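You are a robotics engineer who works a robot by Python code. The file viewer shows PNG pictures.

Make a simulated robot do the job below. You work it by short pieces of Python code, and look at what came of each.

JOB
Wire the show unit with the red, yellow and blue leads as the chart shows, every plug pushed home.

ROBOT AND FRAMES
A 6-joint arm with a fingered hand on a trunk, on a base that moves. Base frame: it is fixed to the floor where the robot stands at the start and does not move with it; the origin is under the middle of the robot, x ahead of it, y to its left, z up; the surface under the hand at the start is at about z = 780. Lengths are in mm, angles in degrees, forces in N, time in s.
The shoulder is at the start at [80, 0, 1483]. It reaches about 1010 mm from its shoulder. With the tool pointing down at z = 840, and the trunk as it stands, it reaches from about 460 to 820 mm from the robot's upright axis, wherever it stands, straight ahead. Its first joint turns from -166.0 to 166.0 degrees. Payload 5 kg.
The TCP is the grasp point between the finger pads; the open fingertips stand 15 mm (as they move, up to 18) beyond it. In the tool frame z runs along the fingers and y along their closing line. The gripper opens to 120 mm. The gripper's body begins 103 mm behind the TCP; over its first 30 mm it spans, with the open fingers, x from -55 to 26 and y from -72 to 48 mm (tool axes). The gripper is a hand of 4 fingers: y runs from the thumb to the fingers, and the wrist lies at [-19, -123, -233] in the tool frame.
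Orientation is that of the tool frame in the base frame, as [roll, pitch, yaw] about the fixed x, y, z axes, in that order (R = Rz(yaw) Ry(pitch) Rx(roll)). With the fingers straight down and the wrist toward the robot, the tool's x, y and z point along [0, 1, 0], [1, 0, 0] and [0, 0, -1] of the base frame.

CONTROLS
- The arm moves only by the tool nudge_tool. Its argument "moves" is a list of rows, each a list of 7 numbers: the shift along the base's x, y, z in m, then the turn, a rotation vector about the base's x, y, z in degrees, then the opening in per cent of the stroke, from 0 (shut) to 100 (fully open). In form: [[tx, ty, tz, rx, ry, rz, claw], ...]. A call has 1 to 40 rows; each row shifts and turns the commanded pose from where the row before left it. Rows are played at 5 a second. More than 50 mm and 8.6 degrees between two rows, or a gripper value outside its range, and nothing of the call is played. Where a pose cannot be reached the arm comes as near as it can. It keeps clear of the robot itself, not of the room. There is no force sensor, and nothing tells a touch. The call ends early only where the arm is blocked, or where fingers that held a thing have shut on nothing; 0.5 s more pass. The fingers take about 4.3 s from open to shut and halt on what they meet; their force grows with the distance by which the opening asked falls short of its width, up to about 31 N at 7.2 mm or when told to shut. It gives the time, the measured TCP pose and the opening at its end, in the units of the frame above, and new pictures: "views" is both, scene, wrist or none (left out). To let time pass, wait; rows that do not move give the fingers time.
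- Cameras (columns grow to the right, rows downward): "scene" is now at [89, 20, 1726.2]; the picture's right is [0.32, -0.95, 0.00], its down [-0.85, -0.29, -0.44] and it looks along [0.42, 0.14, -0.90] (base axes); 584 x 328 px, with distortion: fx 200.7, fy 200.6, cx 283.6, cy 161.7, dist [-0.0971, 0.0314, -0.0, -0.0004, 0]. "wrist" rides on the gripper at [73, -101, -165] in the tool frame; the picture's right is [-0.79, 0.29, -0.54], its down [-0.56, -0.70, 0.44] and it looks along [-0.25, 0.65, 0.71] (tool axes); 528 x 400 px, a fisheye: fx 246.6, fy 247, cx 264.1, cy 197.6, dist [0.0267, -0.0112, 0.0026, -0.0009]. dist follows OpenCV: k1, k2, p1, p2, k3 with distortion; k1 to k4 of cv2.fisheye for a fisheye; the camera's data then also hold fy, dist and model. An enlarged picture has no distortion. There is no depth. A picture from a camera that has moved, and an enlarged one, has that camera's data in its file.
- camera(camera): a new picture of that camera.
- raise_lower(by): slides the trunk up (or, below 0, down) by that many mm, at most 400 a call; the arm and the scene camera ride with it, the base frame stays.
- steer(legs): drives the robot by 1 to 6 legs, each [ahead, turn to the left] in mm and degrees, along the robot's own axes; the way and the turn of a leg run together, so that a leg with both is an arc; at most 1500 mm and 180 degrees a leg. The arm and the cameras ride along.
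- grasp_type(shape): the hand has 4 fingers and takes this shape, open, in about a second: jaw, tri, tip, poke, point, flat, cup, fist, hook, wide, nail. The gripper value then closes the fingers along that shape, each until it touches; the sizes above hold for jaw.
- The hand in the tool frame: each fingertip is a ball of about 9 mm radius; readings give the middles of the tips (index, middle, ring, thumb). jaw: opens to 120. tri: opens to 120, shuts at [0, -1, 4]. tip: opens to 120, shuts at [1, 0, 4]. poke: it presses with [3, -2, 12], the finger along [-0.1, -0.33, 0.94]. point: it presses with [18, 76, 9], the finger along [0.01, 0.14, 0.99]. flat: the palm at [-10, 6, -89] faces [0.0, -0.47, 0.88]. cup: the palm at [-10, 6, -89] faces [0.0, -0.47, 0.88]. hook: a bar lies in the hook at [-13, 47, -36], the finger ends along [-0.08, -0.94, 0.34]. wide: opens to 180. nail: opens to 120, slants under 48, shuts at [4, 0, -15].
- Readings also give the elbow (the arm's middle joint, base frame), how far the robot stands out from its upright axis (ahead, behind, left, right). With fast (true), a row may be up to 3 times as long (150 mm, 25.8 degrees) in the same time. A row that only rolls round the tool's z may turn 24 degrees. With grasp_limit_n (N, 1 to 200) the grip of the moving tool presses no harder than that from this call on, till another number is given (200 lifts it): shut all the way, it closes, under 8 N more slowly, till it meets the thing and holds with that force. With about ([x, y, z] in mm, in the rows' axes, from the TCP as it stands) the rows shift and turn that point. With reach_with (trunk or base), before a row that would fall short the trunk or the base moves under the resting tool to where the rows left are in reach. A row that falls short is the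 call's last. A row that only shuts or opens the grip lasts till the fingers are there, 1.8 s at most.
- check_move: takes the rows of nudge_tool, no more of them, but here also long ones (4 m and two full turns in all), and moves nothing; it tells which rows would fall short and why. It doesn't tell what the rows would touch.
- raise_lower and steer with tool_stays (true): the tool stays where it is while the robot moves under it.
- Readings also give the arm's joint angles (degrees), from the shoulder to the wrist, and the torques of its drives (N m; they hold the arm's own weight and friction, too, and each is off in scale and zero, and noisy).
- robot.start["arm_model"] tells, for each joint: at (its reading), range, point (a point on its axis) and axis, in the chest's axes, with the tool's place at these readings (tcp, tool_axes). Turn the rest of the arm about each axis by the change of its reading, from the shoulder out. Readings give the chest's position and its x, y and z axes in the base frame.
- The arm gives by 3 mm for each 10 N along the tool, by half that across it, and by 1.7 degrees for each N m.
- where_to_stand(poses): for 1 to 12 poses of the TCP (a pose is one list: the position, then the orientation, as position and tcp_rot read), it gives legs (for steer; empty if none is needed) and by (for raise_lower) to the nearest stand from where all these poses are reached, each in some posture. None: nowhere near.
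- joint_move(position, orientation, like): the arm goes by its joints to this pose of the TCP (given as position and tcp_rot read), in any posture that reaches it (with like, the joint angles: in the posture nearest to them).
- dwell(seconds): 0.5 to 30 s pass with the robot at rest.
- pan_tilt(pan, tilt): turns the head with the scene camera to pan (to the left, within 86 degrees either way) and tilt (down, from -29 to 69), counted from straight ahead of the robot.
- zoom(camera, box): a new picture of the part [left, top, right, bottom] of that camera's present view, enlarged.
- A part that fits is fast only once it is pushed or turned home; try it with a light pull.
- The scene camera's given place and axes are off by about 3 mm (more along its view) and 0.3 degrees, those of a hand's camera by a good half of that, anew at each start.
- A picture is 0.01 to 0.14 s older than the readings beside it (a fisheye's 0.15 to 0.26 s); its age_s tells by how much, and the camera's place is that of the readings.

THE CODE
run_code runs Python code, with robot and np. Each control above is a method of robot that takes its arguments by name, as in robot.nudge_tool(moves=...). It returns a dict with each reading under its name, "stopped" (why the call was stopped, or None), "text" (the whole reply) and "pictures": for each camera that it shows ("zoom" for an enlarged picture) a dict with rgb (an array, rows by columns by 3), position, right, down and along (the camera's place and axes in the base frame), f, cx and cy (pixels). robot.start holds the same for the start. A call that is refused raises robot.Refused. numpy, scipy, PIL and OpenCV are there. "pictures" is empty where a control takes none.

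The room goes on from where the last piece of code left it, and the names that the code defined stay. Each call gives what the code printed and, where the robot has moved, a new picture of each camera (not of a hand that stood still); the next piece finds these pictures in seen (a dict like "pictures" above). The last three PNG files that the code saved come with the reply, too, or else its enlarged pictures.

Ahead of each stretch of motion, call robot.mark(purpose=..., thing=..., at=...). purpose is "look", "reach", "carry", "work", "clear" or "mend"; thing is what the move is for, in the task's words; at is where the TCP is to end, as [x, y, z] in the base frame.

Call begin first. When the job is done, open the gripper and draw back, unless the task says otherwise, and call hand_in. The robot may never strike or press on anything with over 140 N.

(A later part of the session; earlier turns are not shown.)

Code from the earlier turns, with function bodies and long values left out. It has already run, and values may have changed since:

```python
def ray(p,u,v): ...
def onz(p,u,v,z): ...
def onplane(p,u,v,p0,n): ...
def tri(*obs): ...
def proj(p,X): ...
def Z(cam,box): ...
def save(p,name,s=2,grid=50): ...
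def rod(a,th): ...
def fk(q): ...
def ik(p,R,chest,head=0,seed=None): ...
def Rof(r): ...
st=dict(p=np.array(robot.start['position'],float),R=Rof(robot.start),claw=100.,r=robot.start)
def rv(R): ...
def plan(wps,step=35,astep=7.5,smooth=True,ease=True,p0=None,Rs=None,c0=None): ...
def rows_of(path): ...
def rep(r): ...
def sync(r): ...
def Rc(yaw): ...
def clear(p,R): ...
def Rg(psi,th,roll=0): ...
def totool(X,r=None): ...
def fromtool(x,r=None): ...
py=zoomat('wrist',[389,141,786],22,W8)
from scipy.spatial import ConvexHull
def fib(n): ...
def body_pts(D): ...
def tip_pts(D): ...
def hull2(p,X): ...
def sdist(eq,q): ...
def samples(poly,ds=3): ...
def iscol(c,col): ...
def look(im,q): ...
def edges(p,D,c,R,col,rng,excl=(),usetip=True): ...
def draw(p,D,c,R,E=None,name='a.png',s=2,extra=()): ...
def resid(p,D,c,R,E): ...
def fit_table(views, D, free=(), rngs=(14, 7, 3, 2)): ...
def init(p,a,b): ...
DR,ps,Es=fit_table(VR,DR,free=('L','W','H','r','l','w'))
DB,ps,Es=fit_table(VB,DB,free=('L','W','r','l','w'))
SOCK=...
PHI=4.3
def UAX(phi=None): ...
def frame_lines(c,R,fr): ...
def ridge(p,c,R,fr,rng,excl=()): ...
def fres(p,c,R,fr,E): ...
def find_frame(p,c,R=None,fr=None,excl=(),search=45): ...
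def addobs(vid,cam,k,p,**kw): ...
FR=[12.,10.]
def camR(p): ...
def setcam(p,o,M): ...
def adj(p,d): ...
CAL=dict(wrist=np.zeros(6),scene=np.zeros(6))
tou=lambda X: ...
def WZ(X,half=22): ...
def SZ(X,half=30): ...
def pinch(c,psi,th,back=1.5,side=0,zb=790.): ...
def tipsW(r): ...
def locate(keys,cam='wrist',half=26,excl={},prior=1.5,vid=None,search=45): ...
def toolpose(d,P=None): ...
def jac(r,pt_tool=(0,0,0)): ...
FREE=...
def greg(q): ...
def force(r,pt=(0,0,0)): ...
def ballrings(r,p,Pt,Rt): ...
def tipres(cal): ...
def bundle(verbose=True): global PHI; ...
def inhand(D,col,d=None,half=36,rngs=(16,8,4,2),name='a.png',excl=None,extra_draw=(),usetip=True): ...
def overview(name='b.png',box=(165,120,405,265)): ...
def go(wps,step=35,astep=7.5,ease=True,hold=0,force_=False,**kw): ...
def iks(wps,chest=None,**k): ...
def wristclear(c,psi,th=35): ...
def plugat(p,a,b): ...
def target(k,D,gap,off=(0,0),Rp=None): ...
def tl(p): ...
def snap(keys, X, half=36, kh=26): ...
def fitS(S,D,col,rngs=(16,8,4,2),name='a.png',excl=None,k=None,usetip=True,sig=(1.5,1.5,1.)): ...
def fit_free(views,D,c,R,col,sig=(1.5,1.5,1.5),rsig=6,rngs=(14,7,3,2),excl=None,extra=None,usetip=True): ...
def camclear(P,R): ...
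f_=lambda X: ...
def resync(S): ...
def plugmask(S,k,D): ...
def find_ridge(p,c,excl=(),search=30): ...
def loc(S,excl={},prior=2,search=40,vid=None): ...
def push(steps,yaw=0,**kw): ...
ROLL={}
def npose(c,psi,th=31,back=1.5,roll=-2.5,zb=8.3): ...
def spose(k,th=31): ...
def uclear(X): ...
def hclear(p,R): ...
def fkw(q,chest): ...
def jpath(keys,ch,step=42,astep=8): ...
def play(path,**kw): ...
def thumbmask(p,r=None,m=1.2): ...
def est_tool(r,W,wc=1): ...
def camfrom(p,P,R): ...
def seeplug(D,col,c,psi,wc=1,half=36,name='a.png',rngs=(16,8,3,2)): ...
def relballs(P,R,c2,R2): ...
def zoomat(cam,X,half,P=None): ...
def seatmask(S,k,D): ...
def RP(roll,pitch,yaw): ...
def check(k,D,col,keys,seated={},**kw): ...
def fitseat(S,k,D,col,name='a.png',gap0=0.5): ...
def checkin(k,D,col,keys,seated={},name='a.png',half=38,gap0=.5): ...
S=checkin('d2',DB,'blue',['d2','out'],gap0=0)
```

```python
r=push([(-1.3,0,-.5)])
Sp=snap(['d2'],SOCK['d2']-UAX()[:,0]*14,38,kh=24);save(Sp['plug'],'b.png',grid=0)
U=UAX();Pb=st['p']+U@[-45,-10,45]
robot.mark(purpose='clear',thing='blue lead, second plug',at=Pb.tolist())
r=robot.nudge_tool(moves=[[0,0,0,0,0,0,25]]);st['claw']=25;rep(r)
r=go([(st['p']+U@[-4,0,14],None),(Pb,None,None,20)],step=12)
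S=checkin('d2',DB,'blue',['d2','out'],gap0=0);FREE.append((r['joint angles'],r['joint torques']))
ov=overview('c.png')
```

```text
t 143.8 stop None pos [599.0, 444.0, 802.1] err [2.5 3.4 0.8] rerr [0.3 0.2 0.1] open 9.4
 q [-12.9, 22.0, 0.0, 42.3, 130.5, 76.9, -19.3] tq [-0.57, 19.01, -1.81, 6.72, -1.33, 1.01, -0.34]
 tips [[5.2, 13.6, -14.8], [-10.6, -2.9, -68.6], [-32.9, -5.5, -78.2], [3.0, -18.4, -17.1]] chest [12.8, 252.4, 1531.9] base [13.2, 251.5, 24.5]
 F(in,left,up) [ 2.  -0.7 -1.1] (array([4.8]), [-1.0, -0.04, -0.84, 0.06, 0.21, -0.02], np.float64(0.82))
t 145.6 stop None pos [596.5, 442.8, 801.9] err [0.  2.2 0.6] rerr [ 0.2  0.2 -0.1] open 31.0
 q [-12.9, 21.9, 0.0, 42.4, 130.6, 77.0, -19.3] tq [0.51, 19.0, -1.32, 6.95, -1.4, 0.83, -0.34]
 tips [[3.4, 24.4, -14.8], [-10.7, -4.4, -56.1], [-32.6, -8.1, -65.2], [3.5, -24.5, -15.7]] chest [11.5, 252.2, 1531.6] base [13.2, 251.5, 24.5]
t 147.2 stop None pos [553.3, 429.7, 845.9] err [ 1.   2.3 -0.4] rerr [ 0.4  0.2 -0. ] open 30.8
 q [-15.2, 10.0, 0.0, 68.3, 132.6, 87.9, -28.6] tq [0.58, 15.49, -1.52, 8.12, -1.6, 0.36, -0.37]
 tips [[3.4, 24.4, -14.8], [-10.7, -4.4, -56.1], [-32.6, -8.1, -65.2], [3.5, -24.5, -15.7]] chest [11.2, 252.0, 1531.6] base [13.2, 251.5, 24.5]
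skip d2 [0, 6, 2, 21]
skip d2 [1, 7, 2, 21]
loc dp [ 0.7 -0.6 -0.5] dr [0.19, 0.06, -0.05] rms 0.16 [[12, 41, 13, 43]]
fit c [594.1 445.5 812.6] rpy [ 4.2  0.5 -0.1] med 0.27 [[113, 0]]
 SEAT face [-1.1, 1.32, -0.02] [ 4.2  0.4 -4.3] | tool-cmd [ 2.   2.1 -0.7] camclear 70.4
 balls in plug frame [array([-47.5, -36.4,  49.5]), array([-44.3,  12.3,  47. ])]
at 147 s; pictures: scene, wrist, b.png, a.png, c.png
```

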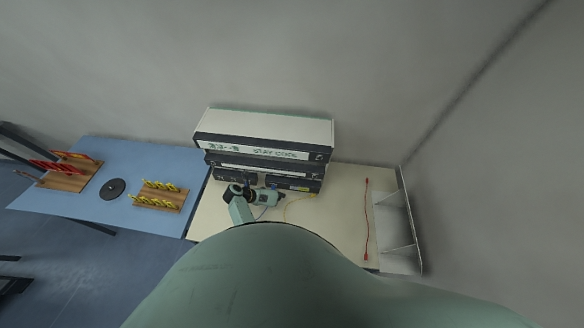

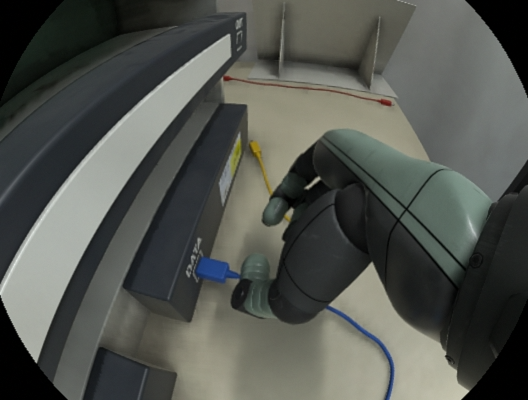

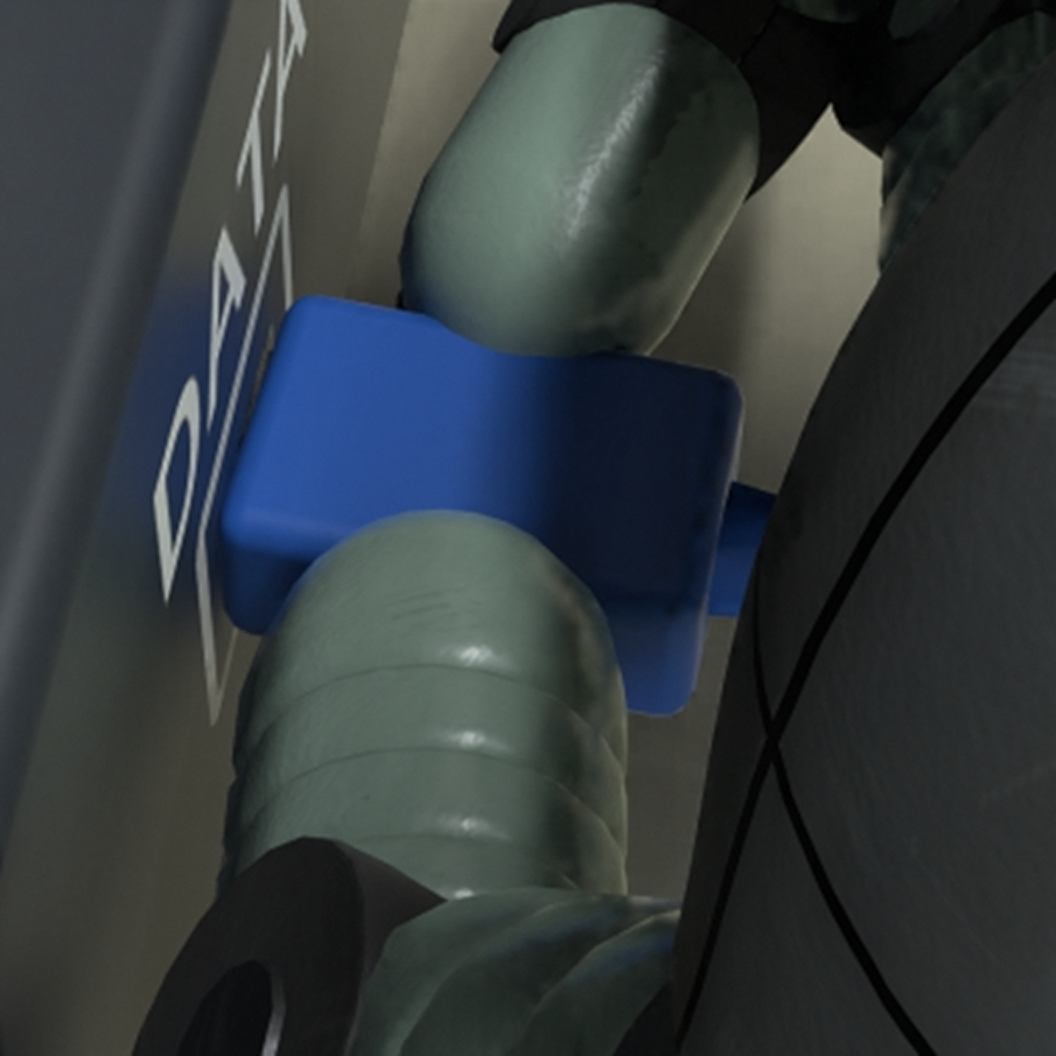

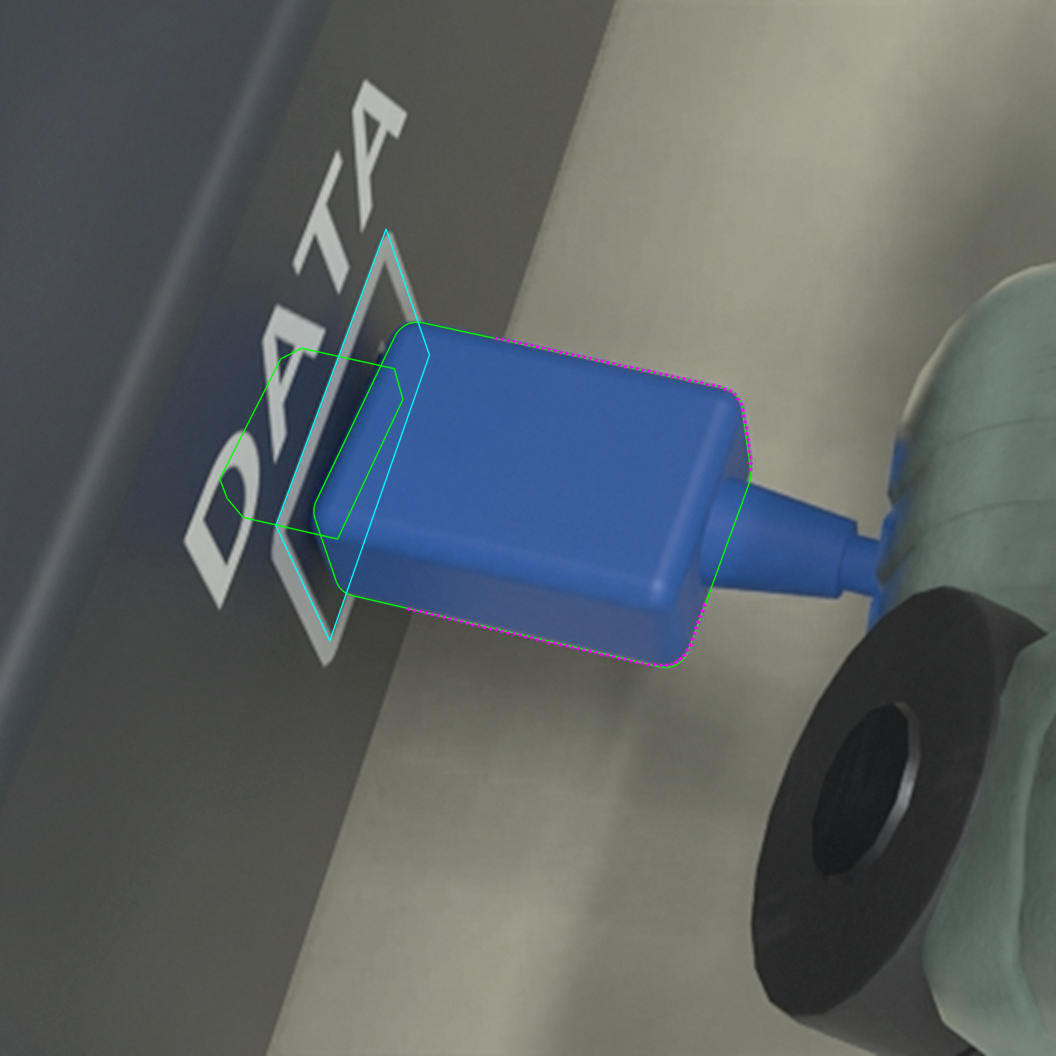

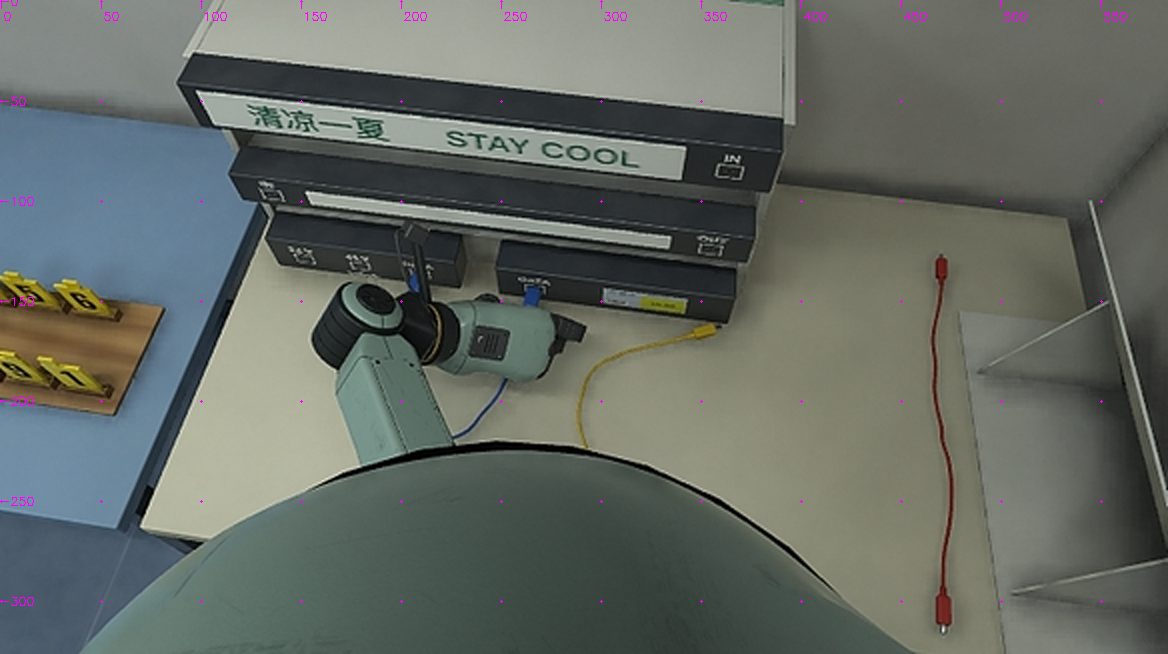

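```python
def fitmask(S,k,D,m=4):
    p=adj(S['ks'][k],S['d']);q=hull2(p,body_pts(D)@S['R'].T+S['c'])[0];q=(q[:,None]+m*np.array([[1,1],[1,-1],[-1,1],[-1,-1]])).reshape(-1,2);return {k:[q[ConvexHull(q).vertices]]}
def checkin(k,D,col,keys,seated={},name='a.png',half=38,gap0=.3,S=None):
    S=S or snap(keys,SOCK[k]-UAX()[:,0]*14,half,kh=24);ex={}
    for kk,DD in seated.items(): ex.update(seatmask(S,kk,DD))
    loc(S,ex);fitseat(S,k,D,col,name,gap0);return S
S=checkin('d2',DB,'blue',['d2','out'],S=S)
```

```text
loc dp [ 1.3 -1.3 -1.6] dr [0.04, -0.0, -0.12] rms 0.41 [[53, 15, 4, 21], [12, 41, 13, 43]]
fit c [594.7 444.4 812.5] rpy [ 3.1  0.4 -0.2] med 0.25 [[113, 0]]
 SEAT face [-0.59, 0.21, -0.07] [ 3.1  0.3 -4.4] | tool-cmd [ 2.5  0.9 -1.5] camclear 69.8
 balls in plug frame [array([-47.3, -37.6,  48.3]), array([-44.1,  11.2,  46.6])]
at 147 s; pictures: a.png
```

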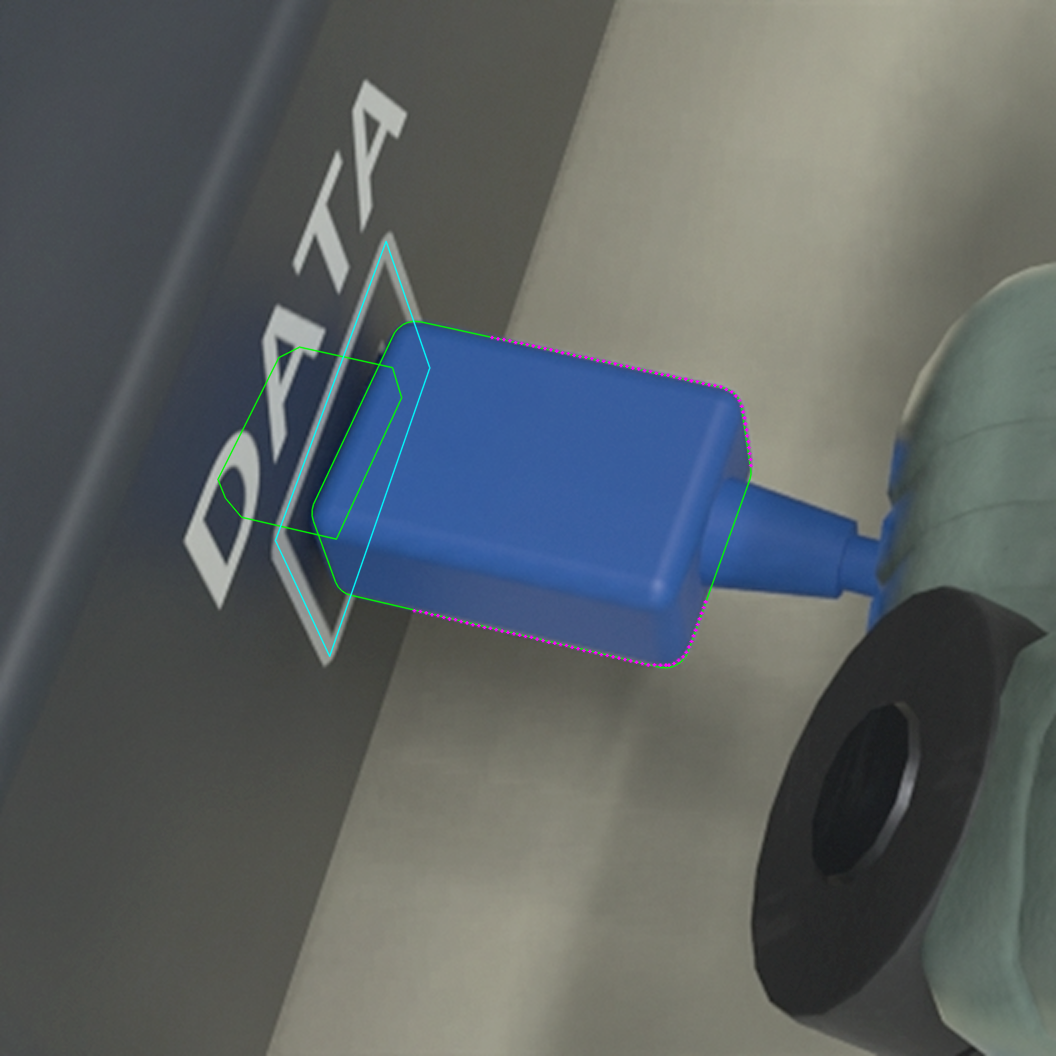

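```python
resync(S);U=UAX()
NBC=np.array([3.7,-2.,-15.5])   # middle between the tips when they hold a plug
def regrip_pose(k,D,th=33,back=3.5,up=0.5,left=0,roll=-3.5,yaw=-2):
    R=Rg(PHI+yaw,th,roll);return SOCK[k]+UAX()@[-D['L']/2-back,left,up]-R@NBC,R
Pr,Rr=regrip_pose('d2',DB,left=.3)
robot.mark(purpose='work',thing='blue lead, second plug, pressed home again',at=Pr.tolist())
r=go([(Pr+U@[-4,0,14],Rr,24,20),(Pr,Rr,23)],step=10)
S=checkin('d2',DB,'blue',['d2','out'],gap0=.6)
```

```text
t 148.9 stop None pos [596.6, 440.6, 799.2] err [-0.7  0.   1.1] rerr [-0.  -0.3 -0. ] open 28.3
 q [-13.6, 19.6, 0.0, 44.2, 126.6, 75.0, -23.5] tq [0.27, 18.13, -1.69, 7.98, -1.35, 0.85, -0.35]
 tips [[3.7, 24.2, -15.2], [-10.7, -4.4, -56.1], [-32.6, -8.1, -65.2], [2.9, -23.9, -16.1]] chest [11.7, 252.3, 1531.6] base [13.2, 251.5, 24.5]
loc dp [-0.9 -1.4 -2.2] dr [-0.14, -0.17, -0.04] rms 0.49 [[52, 18, 8, 30], [6, 41, 6, 44]]
fit c [595.1 444.2 812.1] rpy [ 0.3 -3.7  2.1] med 0.47 [[94, 0]]
 SEAT face [-0.19, 0.5, 0.52] [ 0.2 -3.8 -2.1] | tool-cmd [-0.9 -1.3  1.4] camclear 39.4
 balls in plug frame [array([ -3.8, -28.2,   4.1]), array([-5.1, 19.8,  1.2])]
at 149 s; pictures: scene, wrist, a.png
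```

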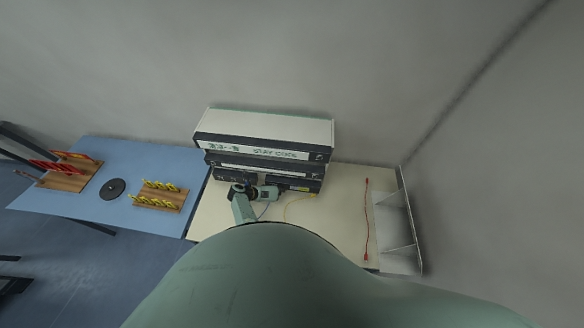

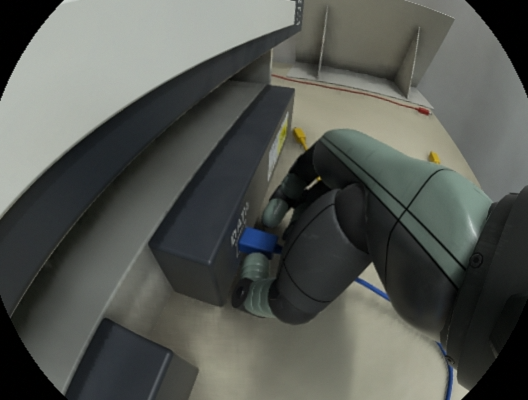

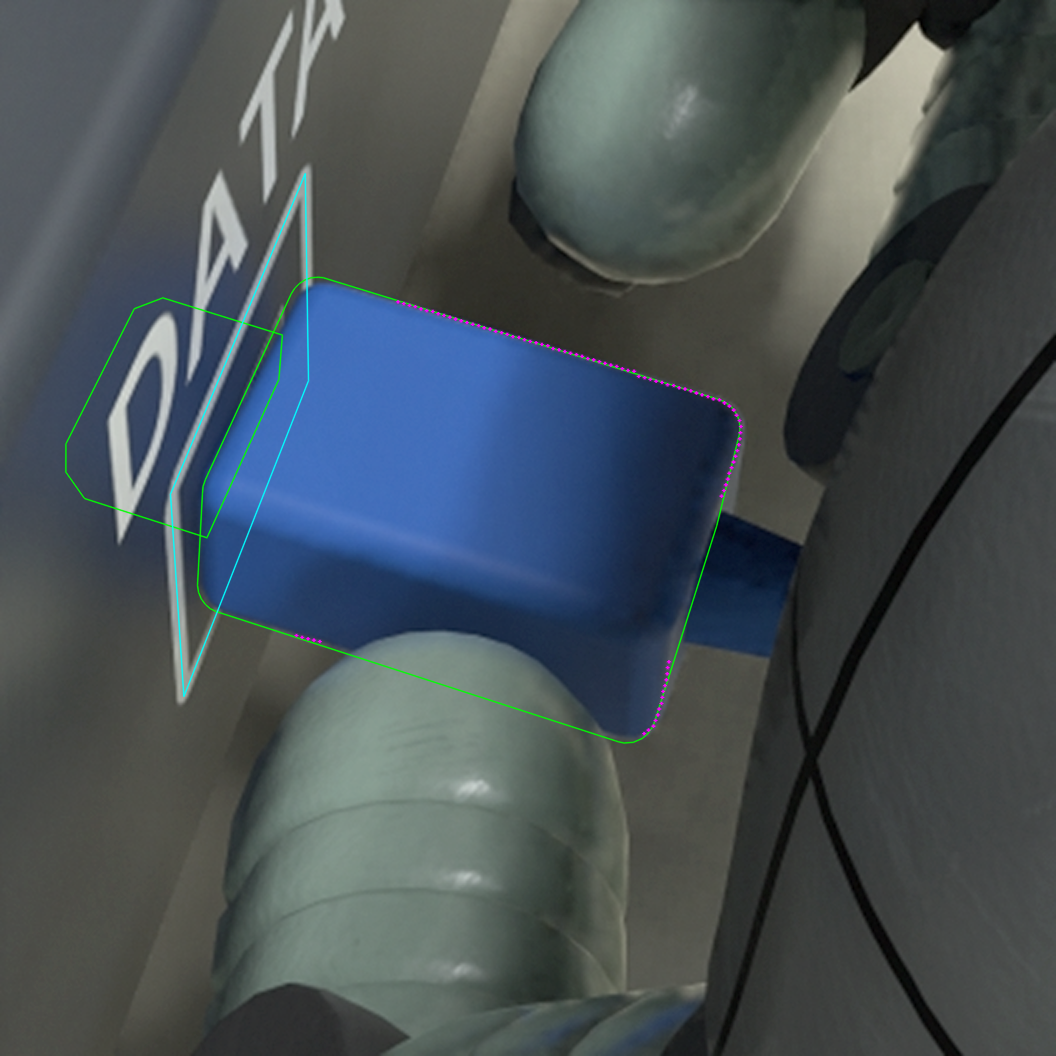

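```python
r=push([(0.3,1.0,-1.2)])
r=robot.nudge_tool(moves=[[0,0,0,0,0,0,0],[0,0,0,0,0,0,0]],grasp_limit_n=28);st['claw']=0;rep(r)
r=push([(3,0,0),(3,0,0),(2.5,0,0)])
S=checkin('d2',DB,'blue',['d2','out'],gap0=0)
```

```text
t 149.4 stop None pos [597.2, 442.2, 798.7] err [-0.3  0.6  1.8] rerr [-0.  -0.2 -0. ] open 28.8
 q [-13.7, 19.8, 0.0, 43.6, 126.5, 74.9, -23.1] tq [0.31, 18.15, -1.6, 7.18, -1.53, 0.81, -0.3]
 tips [[3.7, 24.2, -15.2], [-10.7, -4.4, -56.1], [-32.6, -8.1, -65.2], [3.4, -24.4, -17.0]] chest [11.6, 252.2, 1531.6] base [13.2, 251.5, 24.5]
 F(in,left,up) [-0.1  0.2  0. ] (array([1.4]), [-0.13, -0.09, -0.39, -0.08, 0.01, 0.02], np.float64(0.82))
t 151.1 stop None pos [597.2, 442.3, 799.2] err [-0.3  0.7  2.3] rerr [-0.  -0.2  0.1] open 11.4
 q [-13.7, 19.8, 0.0, 43.6, 126.5, 74.9, -23.2] tq [0.98, 19.42, -1.61, 8.11, -1.67, 0.39, -0.39]
 tips [[4.8, 12.6, -15.2], [-11.4, -3.8, -65.5], [-32.6, -6.9, -74.1], [3.1, -17.8, -16.0]] chest [11.2, 252.1, 1531.7] base [13.1, 251.5, 24.5]
t 152.2 stop None pos [599.1, 441.5, 796.9] err [-6.9 -0.7  0. ] rerr [-0.2 -0.1  0.1] open 11.7
 q [-13.4, 20.6, 0.0, 42.1, 126.3, 74.5, -22.8] tq [2.95, 26.18, -1.78, 11.43, -3.53, -1.16, -0.07]
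 tips [[5.3, 14.1, -15.0], [-10.8, -2.6, -68.8], [-33.6, -6.1, -77.4], [1.4, -17.7, -17.6]] chest [10.4, 252.3, 1530.8] base [13.0, 251.5, 24.5]
 F(in,left,up) [-15.2   1.1   1.5] (array([4.6]), [2.51, 7.69, 3.93, -2.09, -1.97, 0.25], np.float64(0.82))
loc dp [-0.5 -1.9 -1.7] dr [-0.08, -0.04, -0.03] rms 0.49 [[52, 15, 10, 30], [6, 41, 6, 44]]
fit c [595.5 443.5 812.3] rpy [ 0.2 -1.8  3.5] med 0.26 [[56, 0]]
 SEAT face [0.18, 0.13, 0.26] [ 0.2 -1.8 -0.7] | tool-cmd [-8.5 -2.7  0.9] camclear 37.9
 balls in plug frame [array([ -2.1, -17.6,   2. ]), array([-6.1, 14.2, -0.1])]
at 152 s; pictures: scene, wrist, a.png
```

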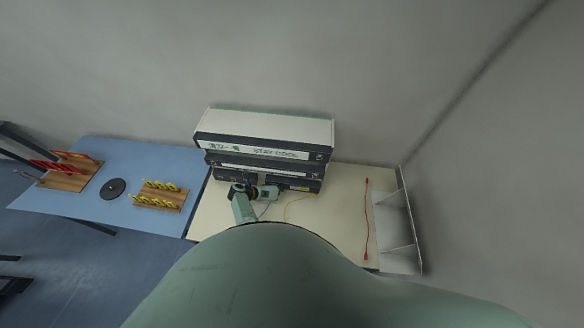

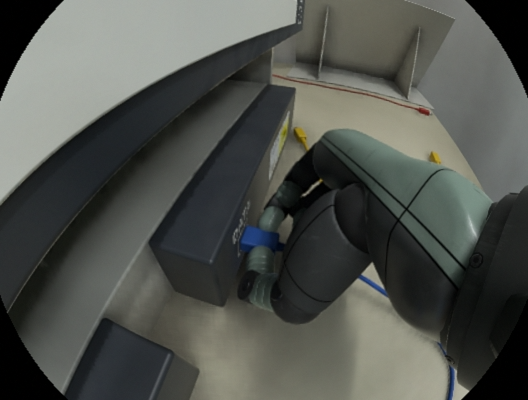

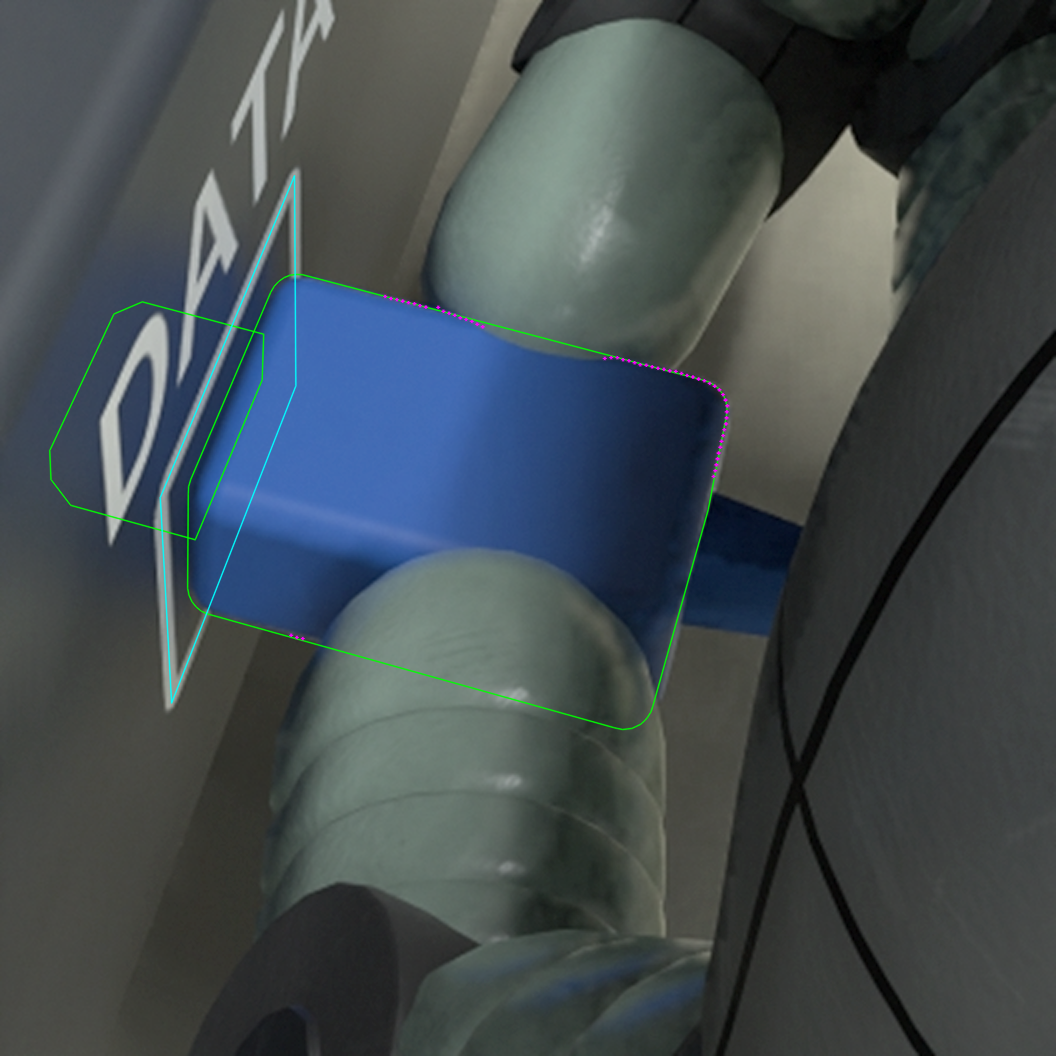

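```python
r=push([(2.5,0,0),(0,0,0),(-4,0,0),(-3.5,0,0)])
def release(k,back=(-50,-15,48),claw=25,thing=''):
    U=UAX();Pb=st['p']+U@np.array(back,float)
    robot.mark(purpose='clear',thing=thing,at=Pb.tolist())
    r=robot.nudge_tool(moves=[[0,0,0,0,0,0,claw]]);st['claw']=claw
    r=go([(st['p']+U@[-6,0,14],None),(Pb,None,None,22)],step=12);FREE.append((r['joint angles'],r['joint torques']));return r
r=release('d2',thing='blue lead, second plug')
S=checkin('d2',DB,'blue',['d2','out'],gap0=0)
```

```text
t 153.2 stop None pos [599.5, 441.5, 797.2] err [-1.5 -0.3  0.3] rerr [-0.2 -0.4  0.1] open 11.8
 q [-13.4, 20.2, 0.0, 42.9, 126.3, 74.6, -22.9] tq [1.0, 21.59, -1.53, 9.59, -2.32, 0.18, -0.14]
 tips [[5.3, 14.1, -15.0], [-10.8, -2.6, -68.8], [-33.6, -6.1, -77.4], [1.4, -17.7, -17.6]] chest [12.8, 252.0, 1531.5] base [13.3, 251.6, 24.5]
 F(in,left,up) [-4.5 -0.1 -1.4] (array([0.5]), [0.56, 3.21, 2.04, -0.87, -0.62, 0.18], np.float64(0.82))
t 156.4 stop None pos [552.5, 425.6, 845.9] err [0.3 2.3 1. ] rerr [-0.  -0.1  0.1] open 30.4
 q [-15.6, 7.5, 0.0, 70.3, 129.0, 85.2, -33.6] tq [0.34, 14.64, -0.95, 8.68, -1.62, 0.41, -0.33]
 tips [[3.2, 24.4, -15.7], [-11.2, -5.1, -55.4], [-32.6, -7.7, -66.1], [2.9, -24.9, -15.5]] chest [12.7, 251.8, 1531.5] base [13.2, 251.5, 24.5]
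loc dp [-0.3 -1.8 -0.6] dr [0.02, -0.07, -0.15] rms 0.38 [[53, 13, 6, 23], [14, 41, 14, 43]]
fit c [595.6 443.1 812.5] rpy [1.  0.7 3.7] med 0.02 [[107, 0]]
 SEAT face [0.21, -0.22, -0.08] [ 1.   0.7 -0.5] | tool-cmd [-1.2 -0.3  1.7] camclear 85.3
 balls in plug frame [array([-52.9, -39.7,  50.5]), array([-51.6,   9.4,  46.3])]
at 156 s; pictures: scene, wrist, a.png
```

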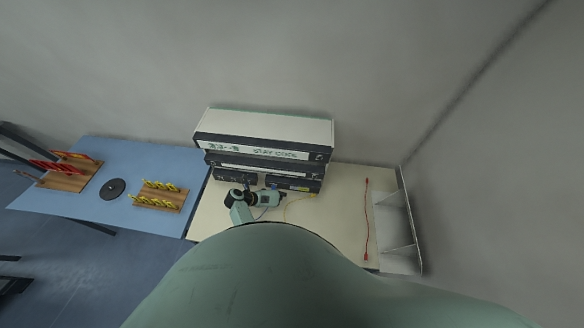

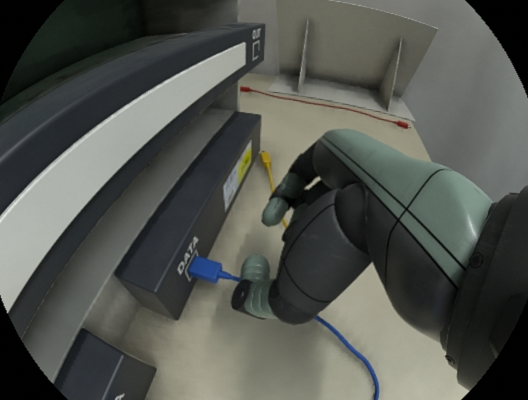

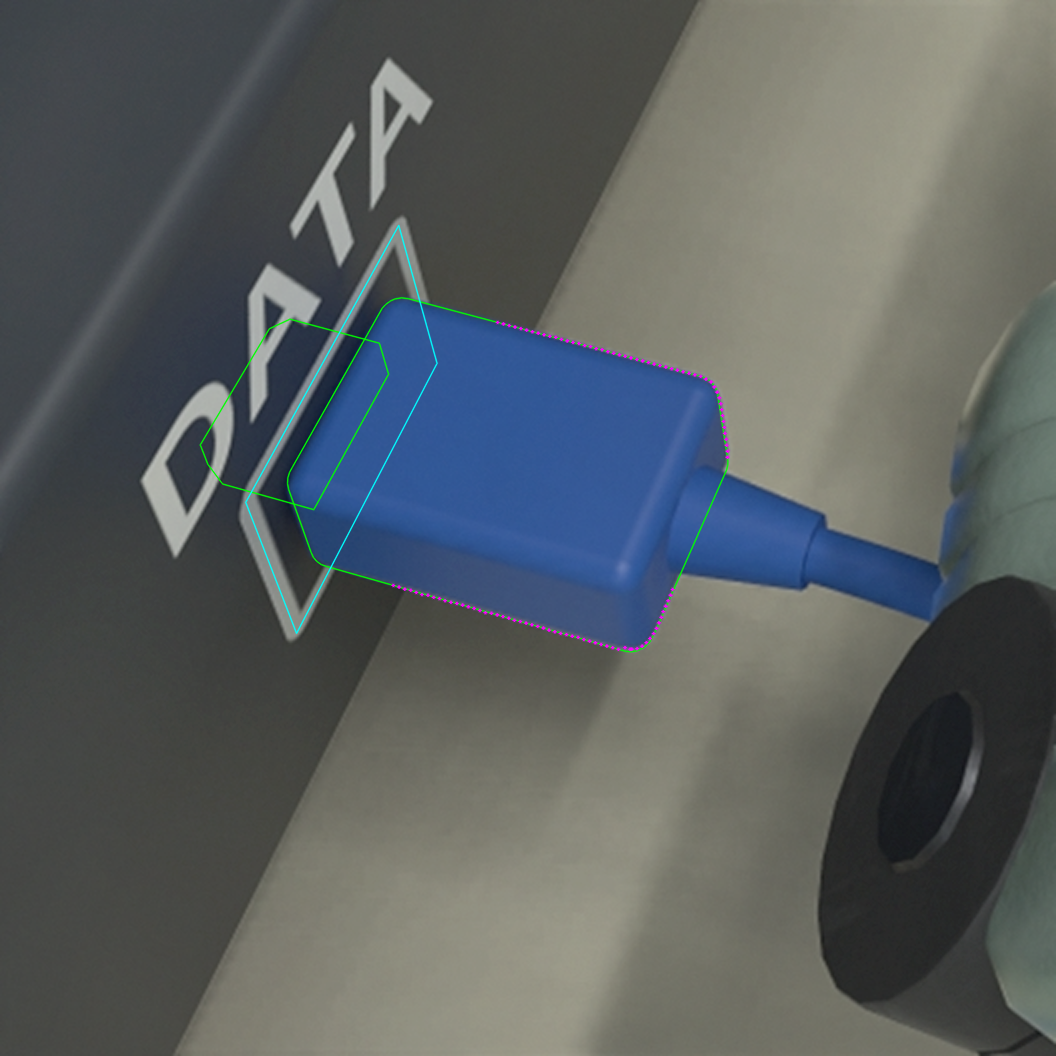

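```python
resync(S);DR.update(L=27.8,W=12.6,H=12.6)
Py,Ry=npose([383,178],-93,th=29)
wps=[([500,330,850],Rg(-35,31,-2.5),22),([420,215,830],Rg(-75,30,-2.5),21),(Py+[0,0,30],Ry,20)]
iks(wps);print([hclear(p,R) for p,R,c in plan(wps)]);print(robot.check_move(moves=rows_of(plan(wps+[(Py,Ry)])))['text'])
```

```text
[[548. 417. 847. -15.   8.  70. 130.  87. -32.   0.]
 [541. 404. 847. -15.   8.  70. 131.  90. -30.   0.]
 [531. 386. 848. -13.   9.  69. 133.  95. -26.   0.]
 [521. 367. 849. -12.  10.  68. 135.  99. -22.   0.]
 [511. 349. 849. -10.  11.  68. 137. 102. -19.   0.]
 [501. 331. 850.  -7.  11.  67. 139. 106. -15.   0.]
 [486. 310. 847.  -4.  11.  67. 141. 108. -12.   0.]
 [472. 289. 843.  -1.  11.  66. 144. 110.  -8.   0.]
 [457. 269. 839.   2.  11.  66. 146. 112.  -4.   0.]
 [443. 248. 836.   6.  11.  65. 148. 113.  -1.   0.]
 [428. 227. 832.  10.  11.  64. 151. 115.   2.   0.]
 [413. 208. 826.  14.  11.  63. 153. 115.   6.   0.]
 [398. 192. 816.  18.  12.  61. 156. 115.  10.   0.]
 [387. 181. 809.  21.  12.  59. 158. 114.  12.   0.]
 [381. 175. 805.  23.  12.  58. 159. 114.  13.   0.]]
[(50, 53), (56, 54), (54, 55), (49, 56), (45, 56), (41, 57), (43, 54), (47, 50), (52, 46), (54, 43), (48, 39), (44, 33), (43, 23), (44, 16), (44, 13)]
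every row is in reach
fingertips at the last pose, as now bent (base frame): [[358.0, 182.0, 791.0], [391.0, 213.0, 819.0], [395.0, 237.0, 816.0], [408.0, 181.0, 789.0]]
at 156 s; pictures: scene, wrist
```

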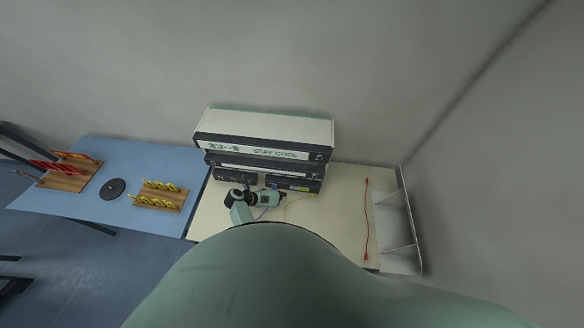

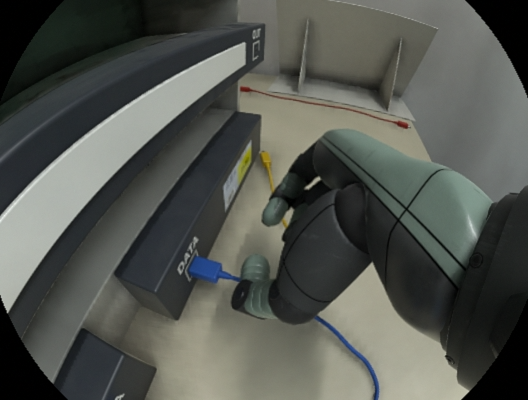

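```python
robot.mark(purpose='reach',thing='yellow lead, near plug',at=Py.tolist())
r=robot.raise_lower(by=26);st['p']=st['p']+[0,0,26];rep(r)
wps=[([500,330,860],Rg(-35,31,-2.5),23),([420,215,830],Rg(-75,30,-2.5),22),(Py+[0,0,20],Ry,22,25)]
r=go(wps);FREE.append((r['joint angles'],r['joint torques']))
P,R,c2,R2,psi=seeplug(DR,'yellow',[383,178],-93,half=42,rngs=(28,14,6,3,2))
```

```text
t 157.4 stop None pos [552.3, 425.4, 872.9] err [1.3 2.5 0.3] rerr [ 0.  -0.   0.2] open 30.4
 q [-15.6, 7.5, 0.0, 70.5, 129.0, 85.3, -33.6] tq [-0.19, 13.75, -1.75, 8.81, -1.57, 0.44, -0.36]
 tips [[3.2, 24.4, -15.7], [-11.2, -5.1, -55.4], [-32.6, -7.7, -66.1], [2.9, -24.9, -15.5]] chest [13.2, 251.9, 1556.9] base [13.2, 251.5, 24.5]
t 160.8 stop None pos [382.8, 177.3, 794.9] err [ 1.6  2.  -0.4] rerr [-0.1 -0.1  0.2] open 27.3
 q [22.5, 16.4, 0.0, 45.7, 159.8, 105.7, 16.6] tq [0.41, 15.66, -1.43, 6.11, -0.48, 1.68, -0.36]
 tips [[4.1, 22.4, -15.1], [-10.8, -4.1, -56.1], [-33.0, -8.0, -65.2], [2.9, -23.1, -16.6]] chest [13.6, 250.7, 1556.1] base [13.2, 251.5, 24.5]
fit c [381.3 178.2 788.4] rpy [  0.   -0.1 -89.4] med 0.26 [[106, 0]]
 tool-cmd [ 0.9  1.5 -0.3]
at 161 s; pictures: scene, wrist, a.png
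```

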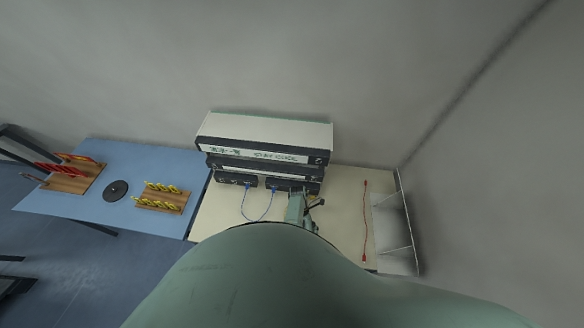

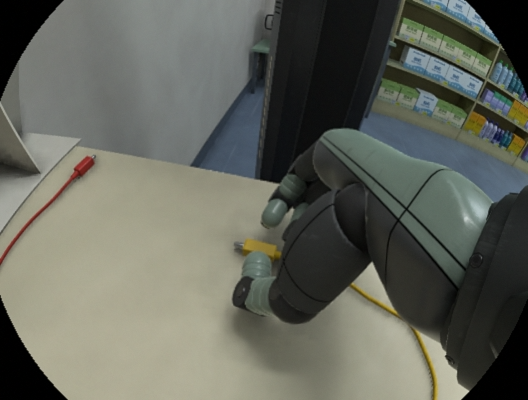

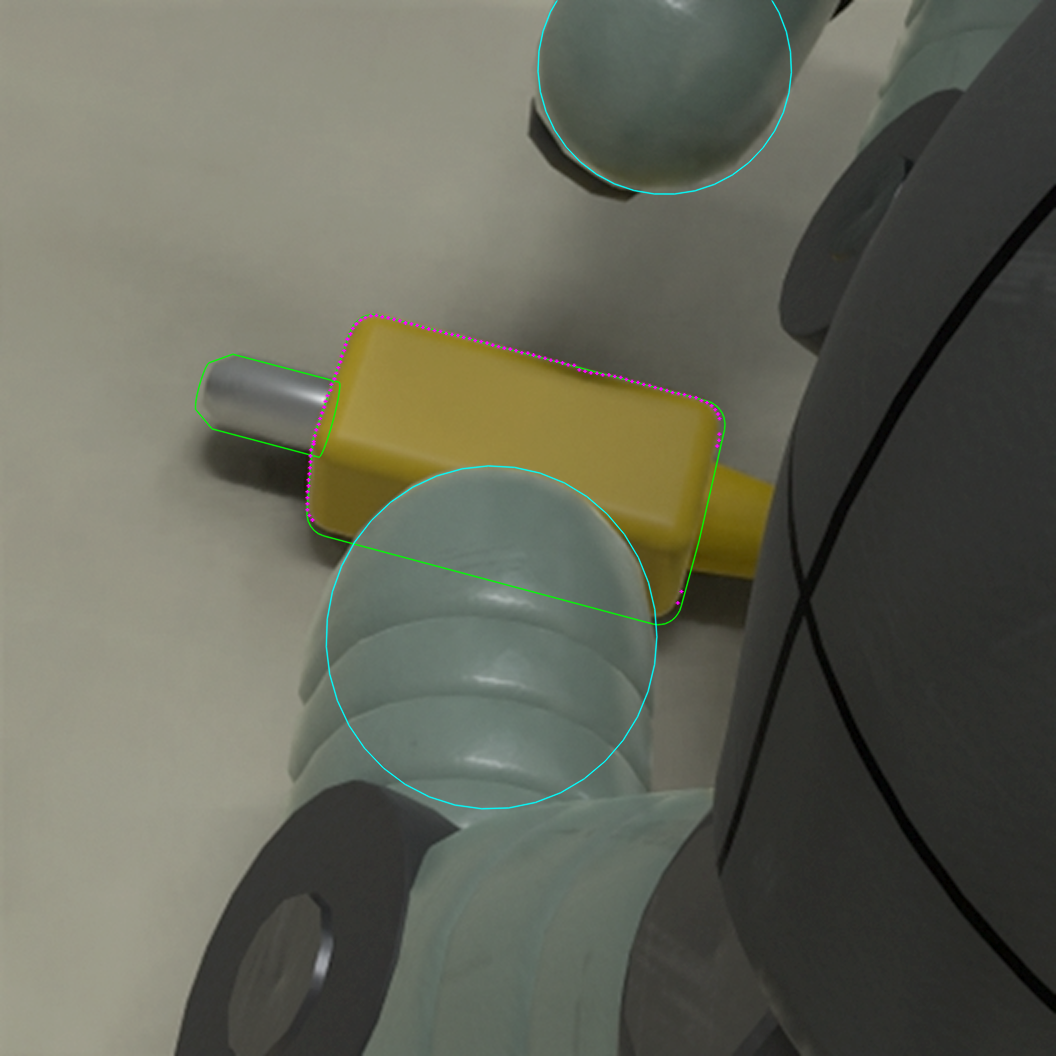

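```python
st['p'],st['R']=P,R
cP=c2;Pn,Rn=npose(cP,psi-1.5,th=29,roll=-2.5,zb=7.3,back=2.5)
r=go([(Pn+[0,0,9],Rn,21),(Pn,Rn,21,6)],step=12)
print(force(r,(2,0,-3)))
P,R,c2,R2,psi=seeplug(DR,'yellow',cP,psi,wc=0,half=36);relballs(P,R,c2,R2)
W=robot.camera(camera='wrist')['pictures']['wrist'];yraw=zoomat('wrist',cP,32,W);yh=camfrom(yraw,P,R)
rr=camfrom(zoomat('wrist',[343,-63,788],20,W),P,R)
x,y,ps_=343,-63,179
D2,ps,Es=fit_table([[yh,'yellow',c2[0],c2[1],psi],[adj(py,CAL['wrist']),'yellow',386,138,-177],[rr,'red',x,y,ps_]],DR,free=('L','W','H'),rngs=(25,12,6,3,2));print({k:round(float(v),2) for k,v in D2.items()})
draw(yh,D2,*ps[0],Es[0],'b.png');draw(rr,D2,*ps[2],Es[2],'c.png');
```

```text
t 162.2 stop None pos [378.7, 176.6, 776.3] err [-1.   0.1  2. ] rerr [-0.1 -0.1  0.1] open 26.6
 q [21.9, 17.9, 0.0, 39.2, 159.2, 100.6, 17.2] tq [0.53, 14.32, -2.04, 5.37, -0.22, 1.3, -0.39]
 tips [[4.1, 22.4, -15.1], [-10.8, -4.1, -56.1], [-33.0, -8.0, -65.2], [3.1, -21.8, -16.6]] chest [13.2, 251.2, 1556.2] base [13.2, 251.5, 24.5]
(array([ 0.2, -0. ,  2.8]), array([0.5]), [0.1, -1.2, -0.2, 0.31, -0.37, -0.08], np.float64(0.8))
fit c [382.4 180.6 788.2] rpy [ -1.5  -0.1 -88.7] med 0.25 [[161, 0]]
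 tool-cmd [-0.2  0.3  1.8]
 balls in plug frame [array([ -0.9, -24.7,   3.5]), array([-0.8, 19.5,  3.6])]
med res 0.21 625 [[382.3, 180.5, -88.7], [387.4, 138.2, -177.2], [346.7, -64.7, 179.4]]
{'L': 27.72, 'W': 12.91, 'H': 11.9, 'r': 1.7, 'l': 9.5, 'w': 5.5, 'h': 5.5, 'c': 1.5, 'k': 1.0, 'round': 1.0}
at 162 s; pictures: scene, wrist, a.png, b.png, c.png
```

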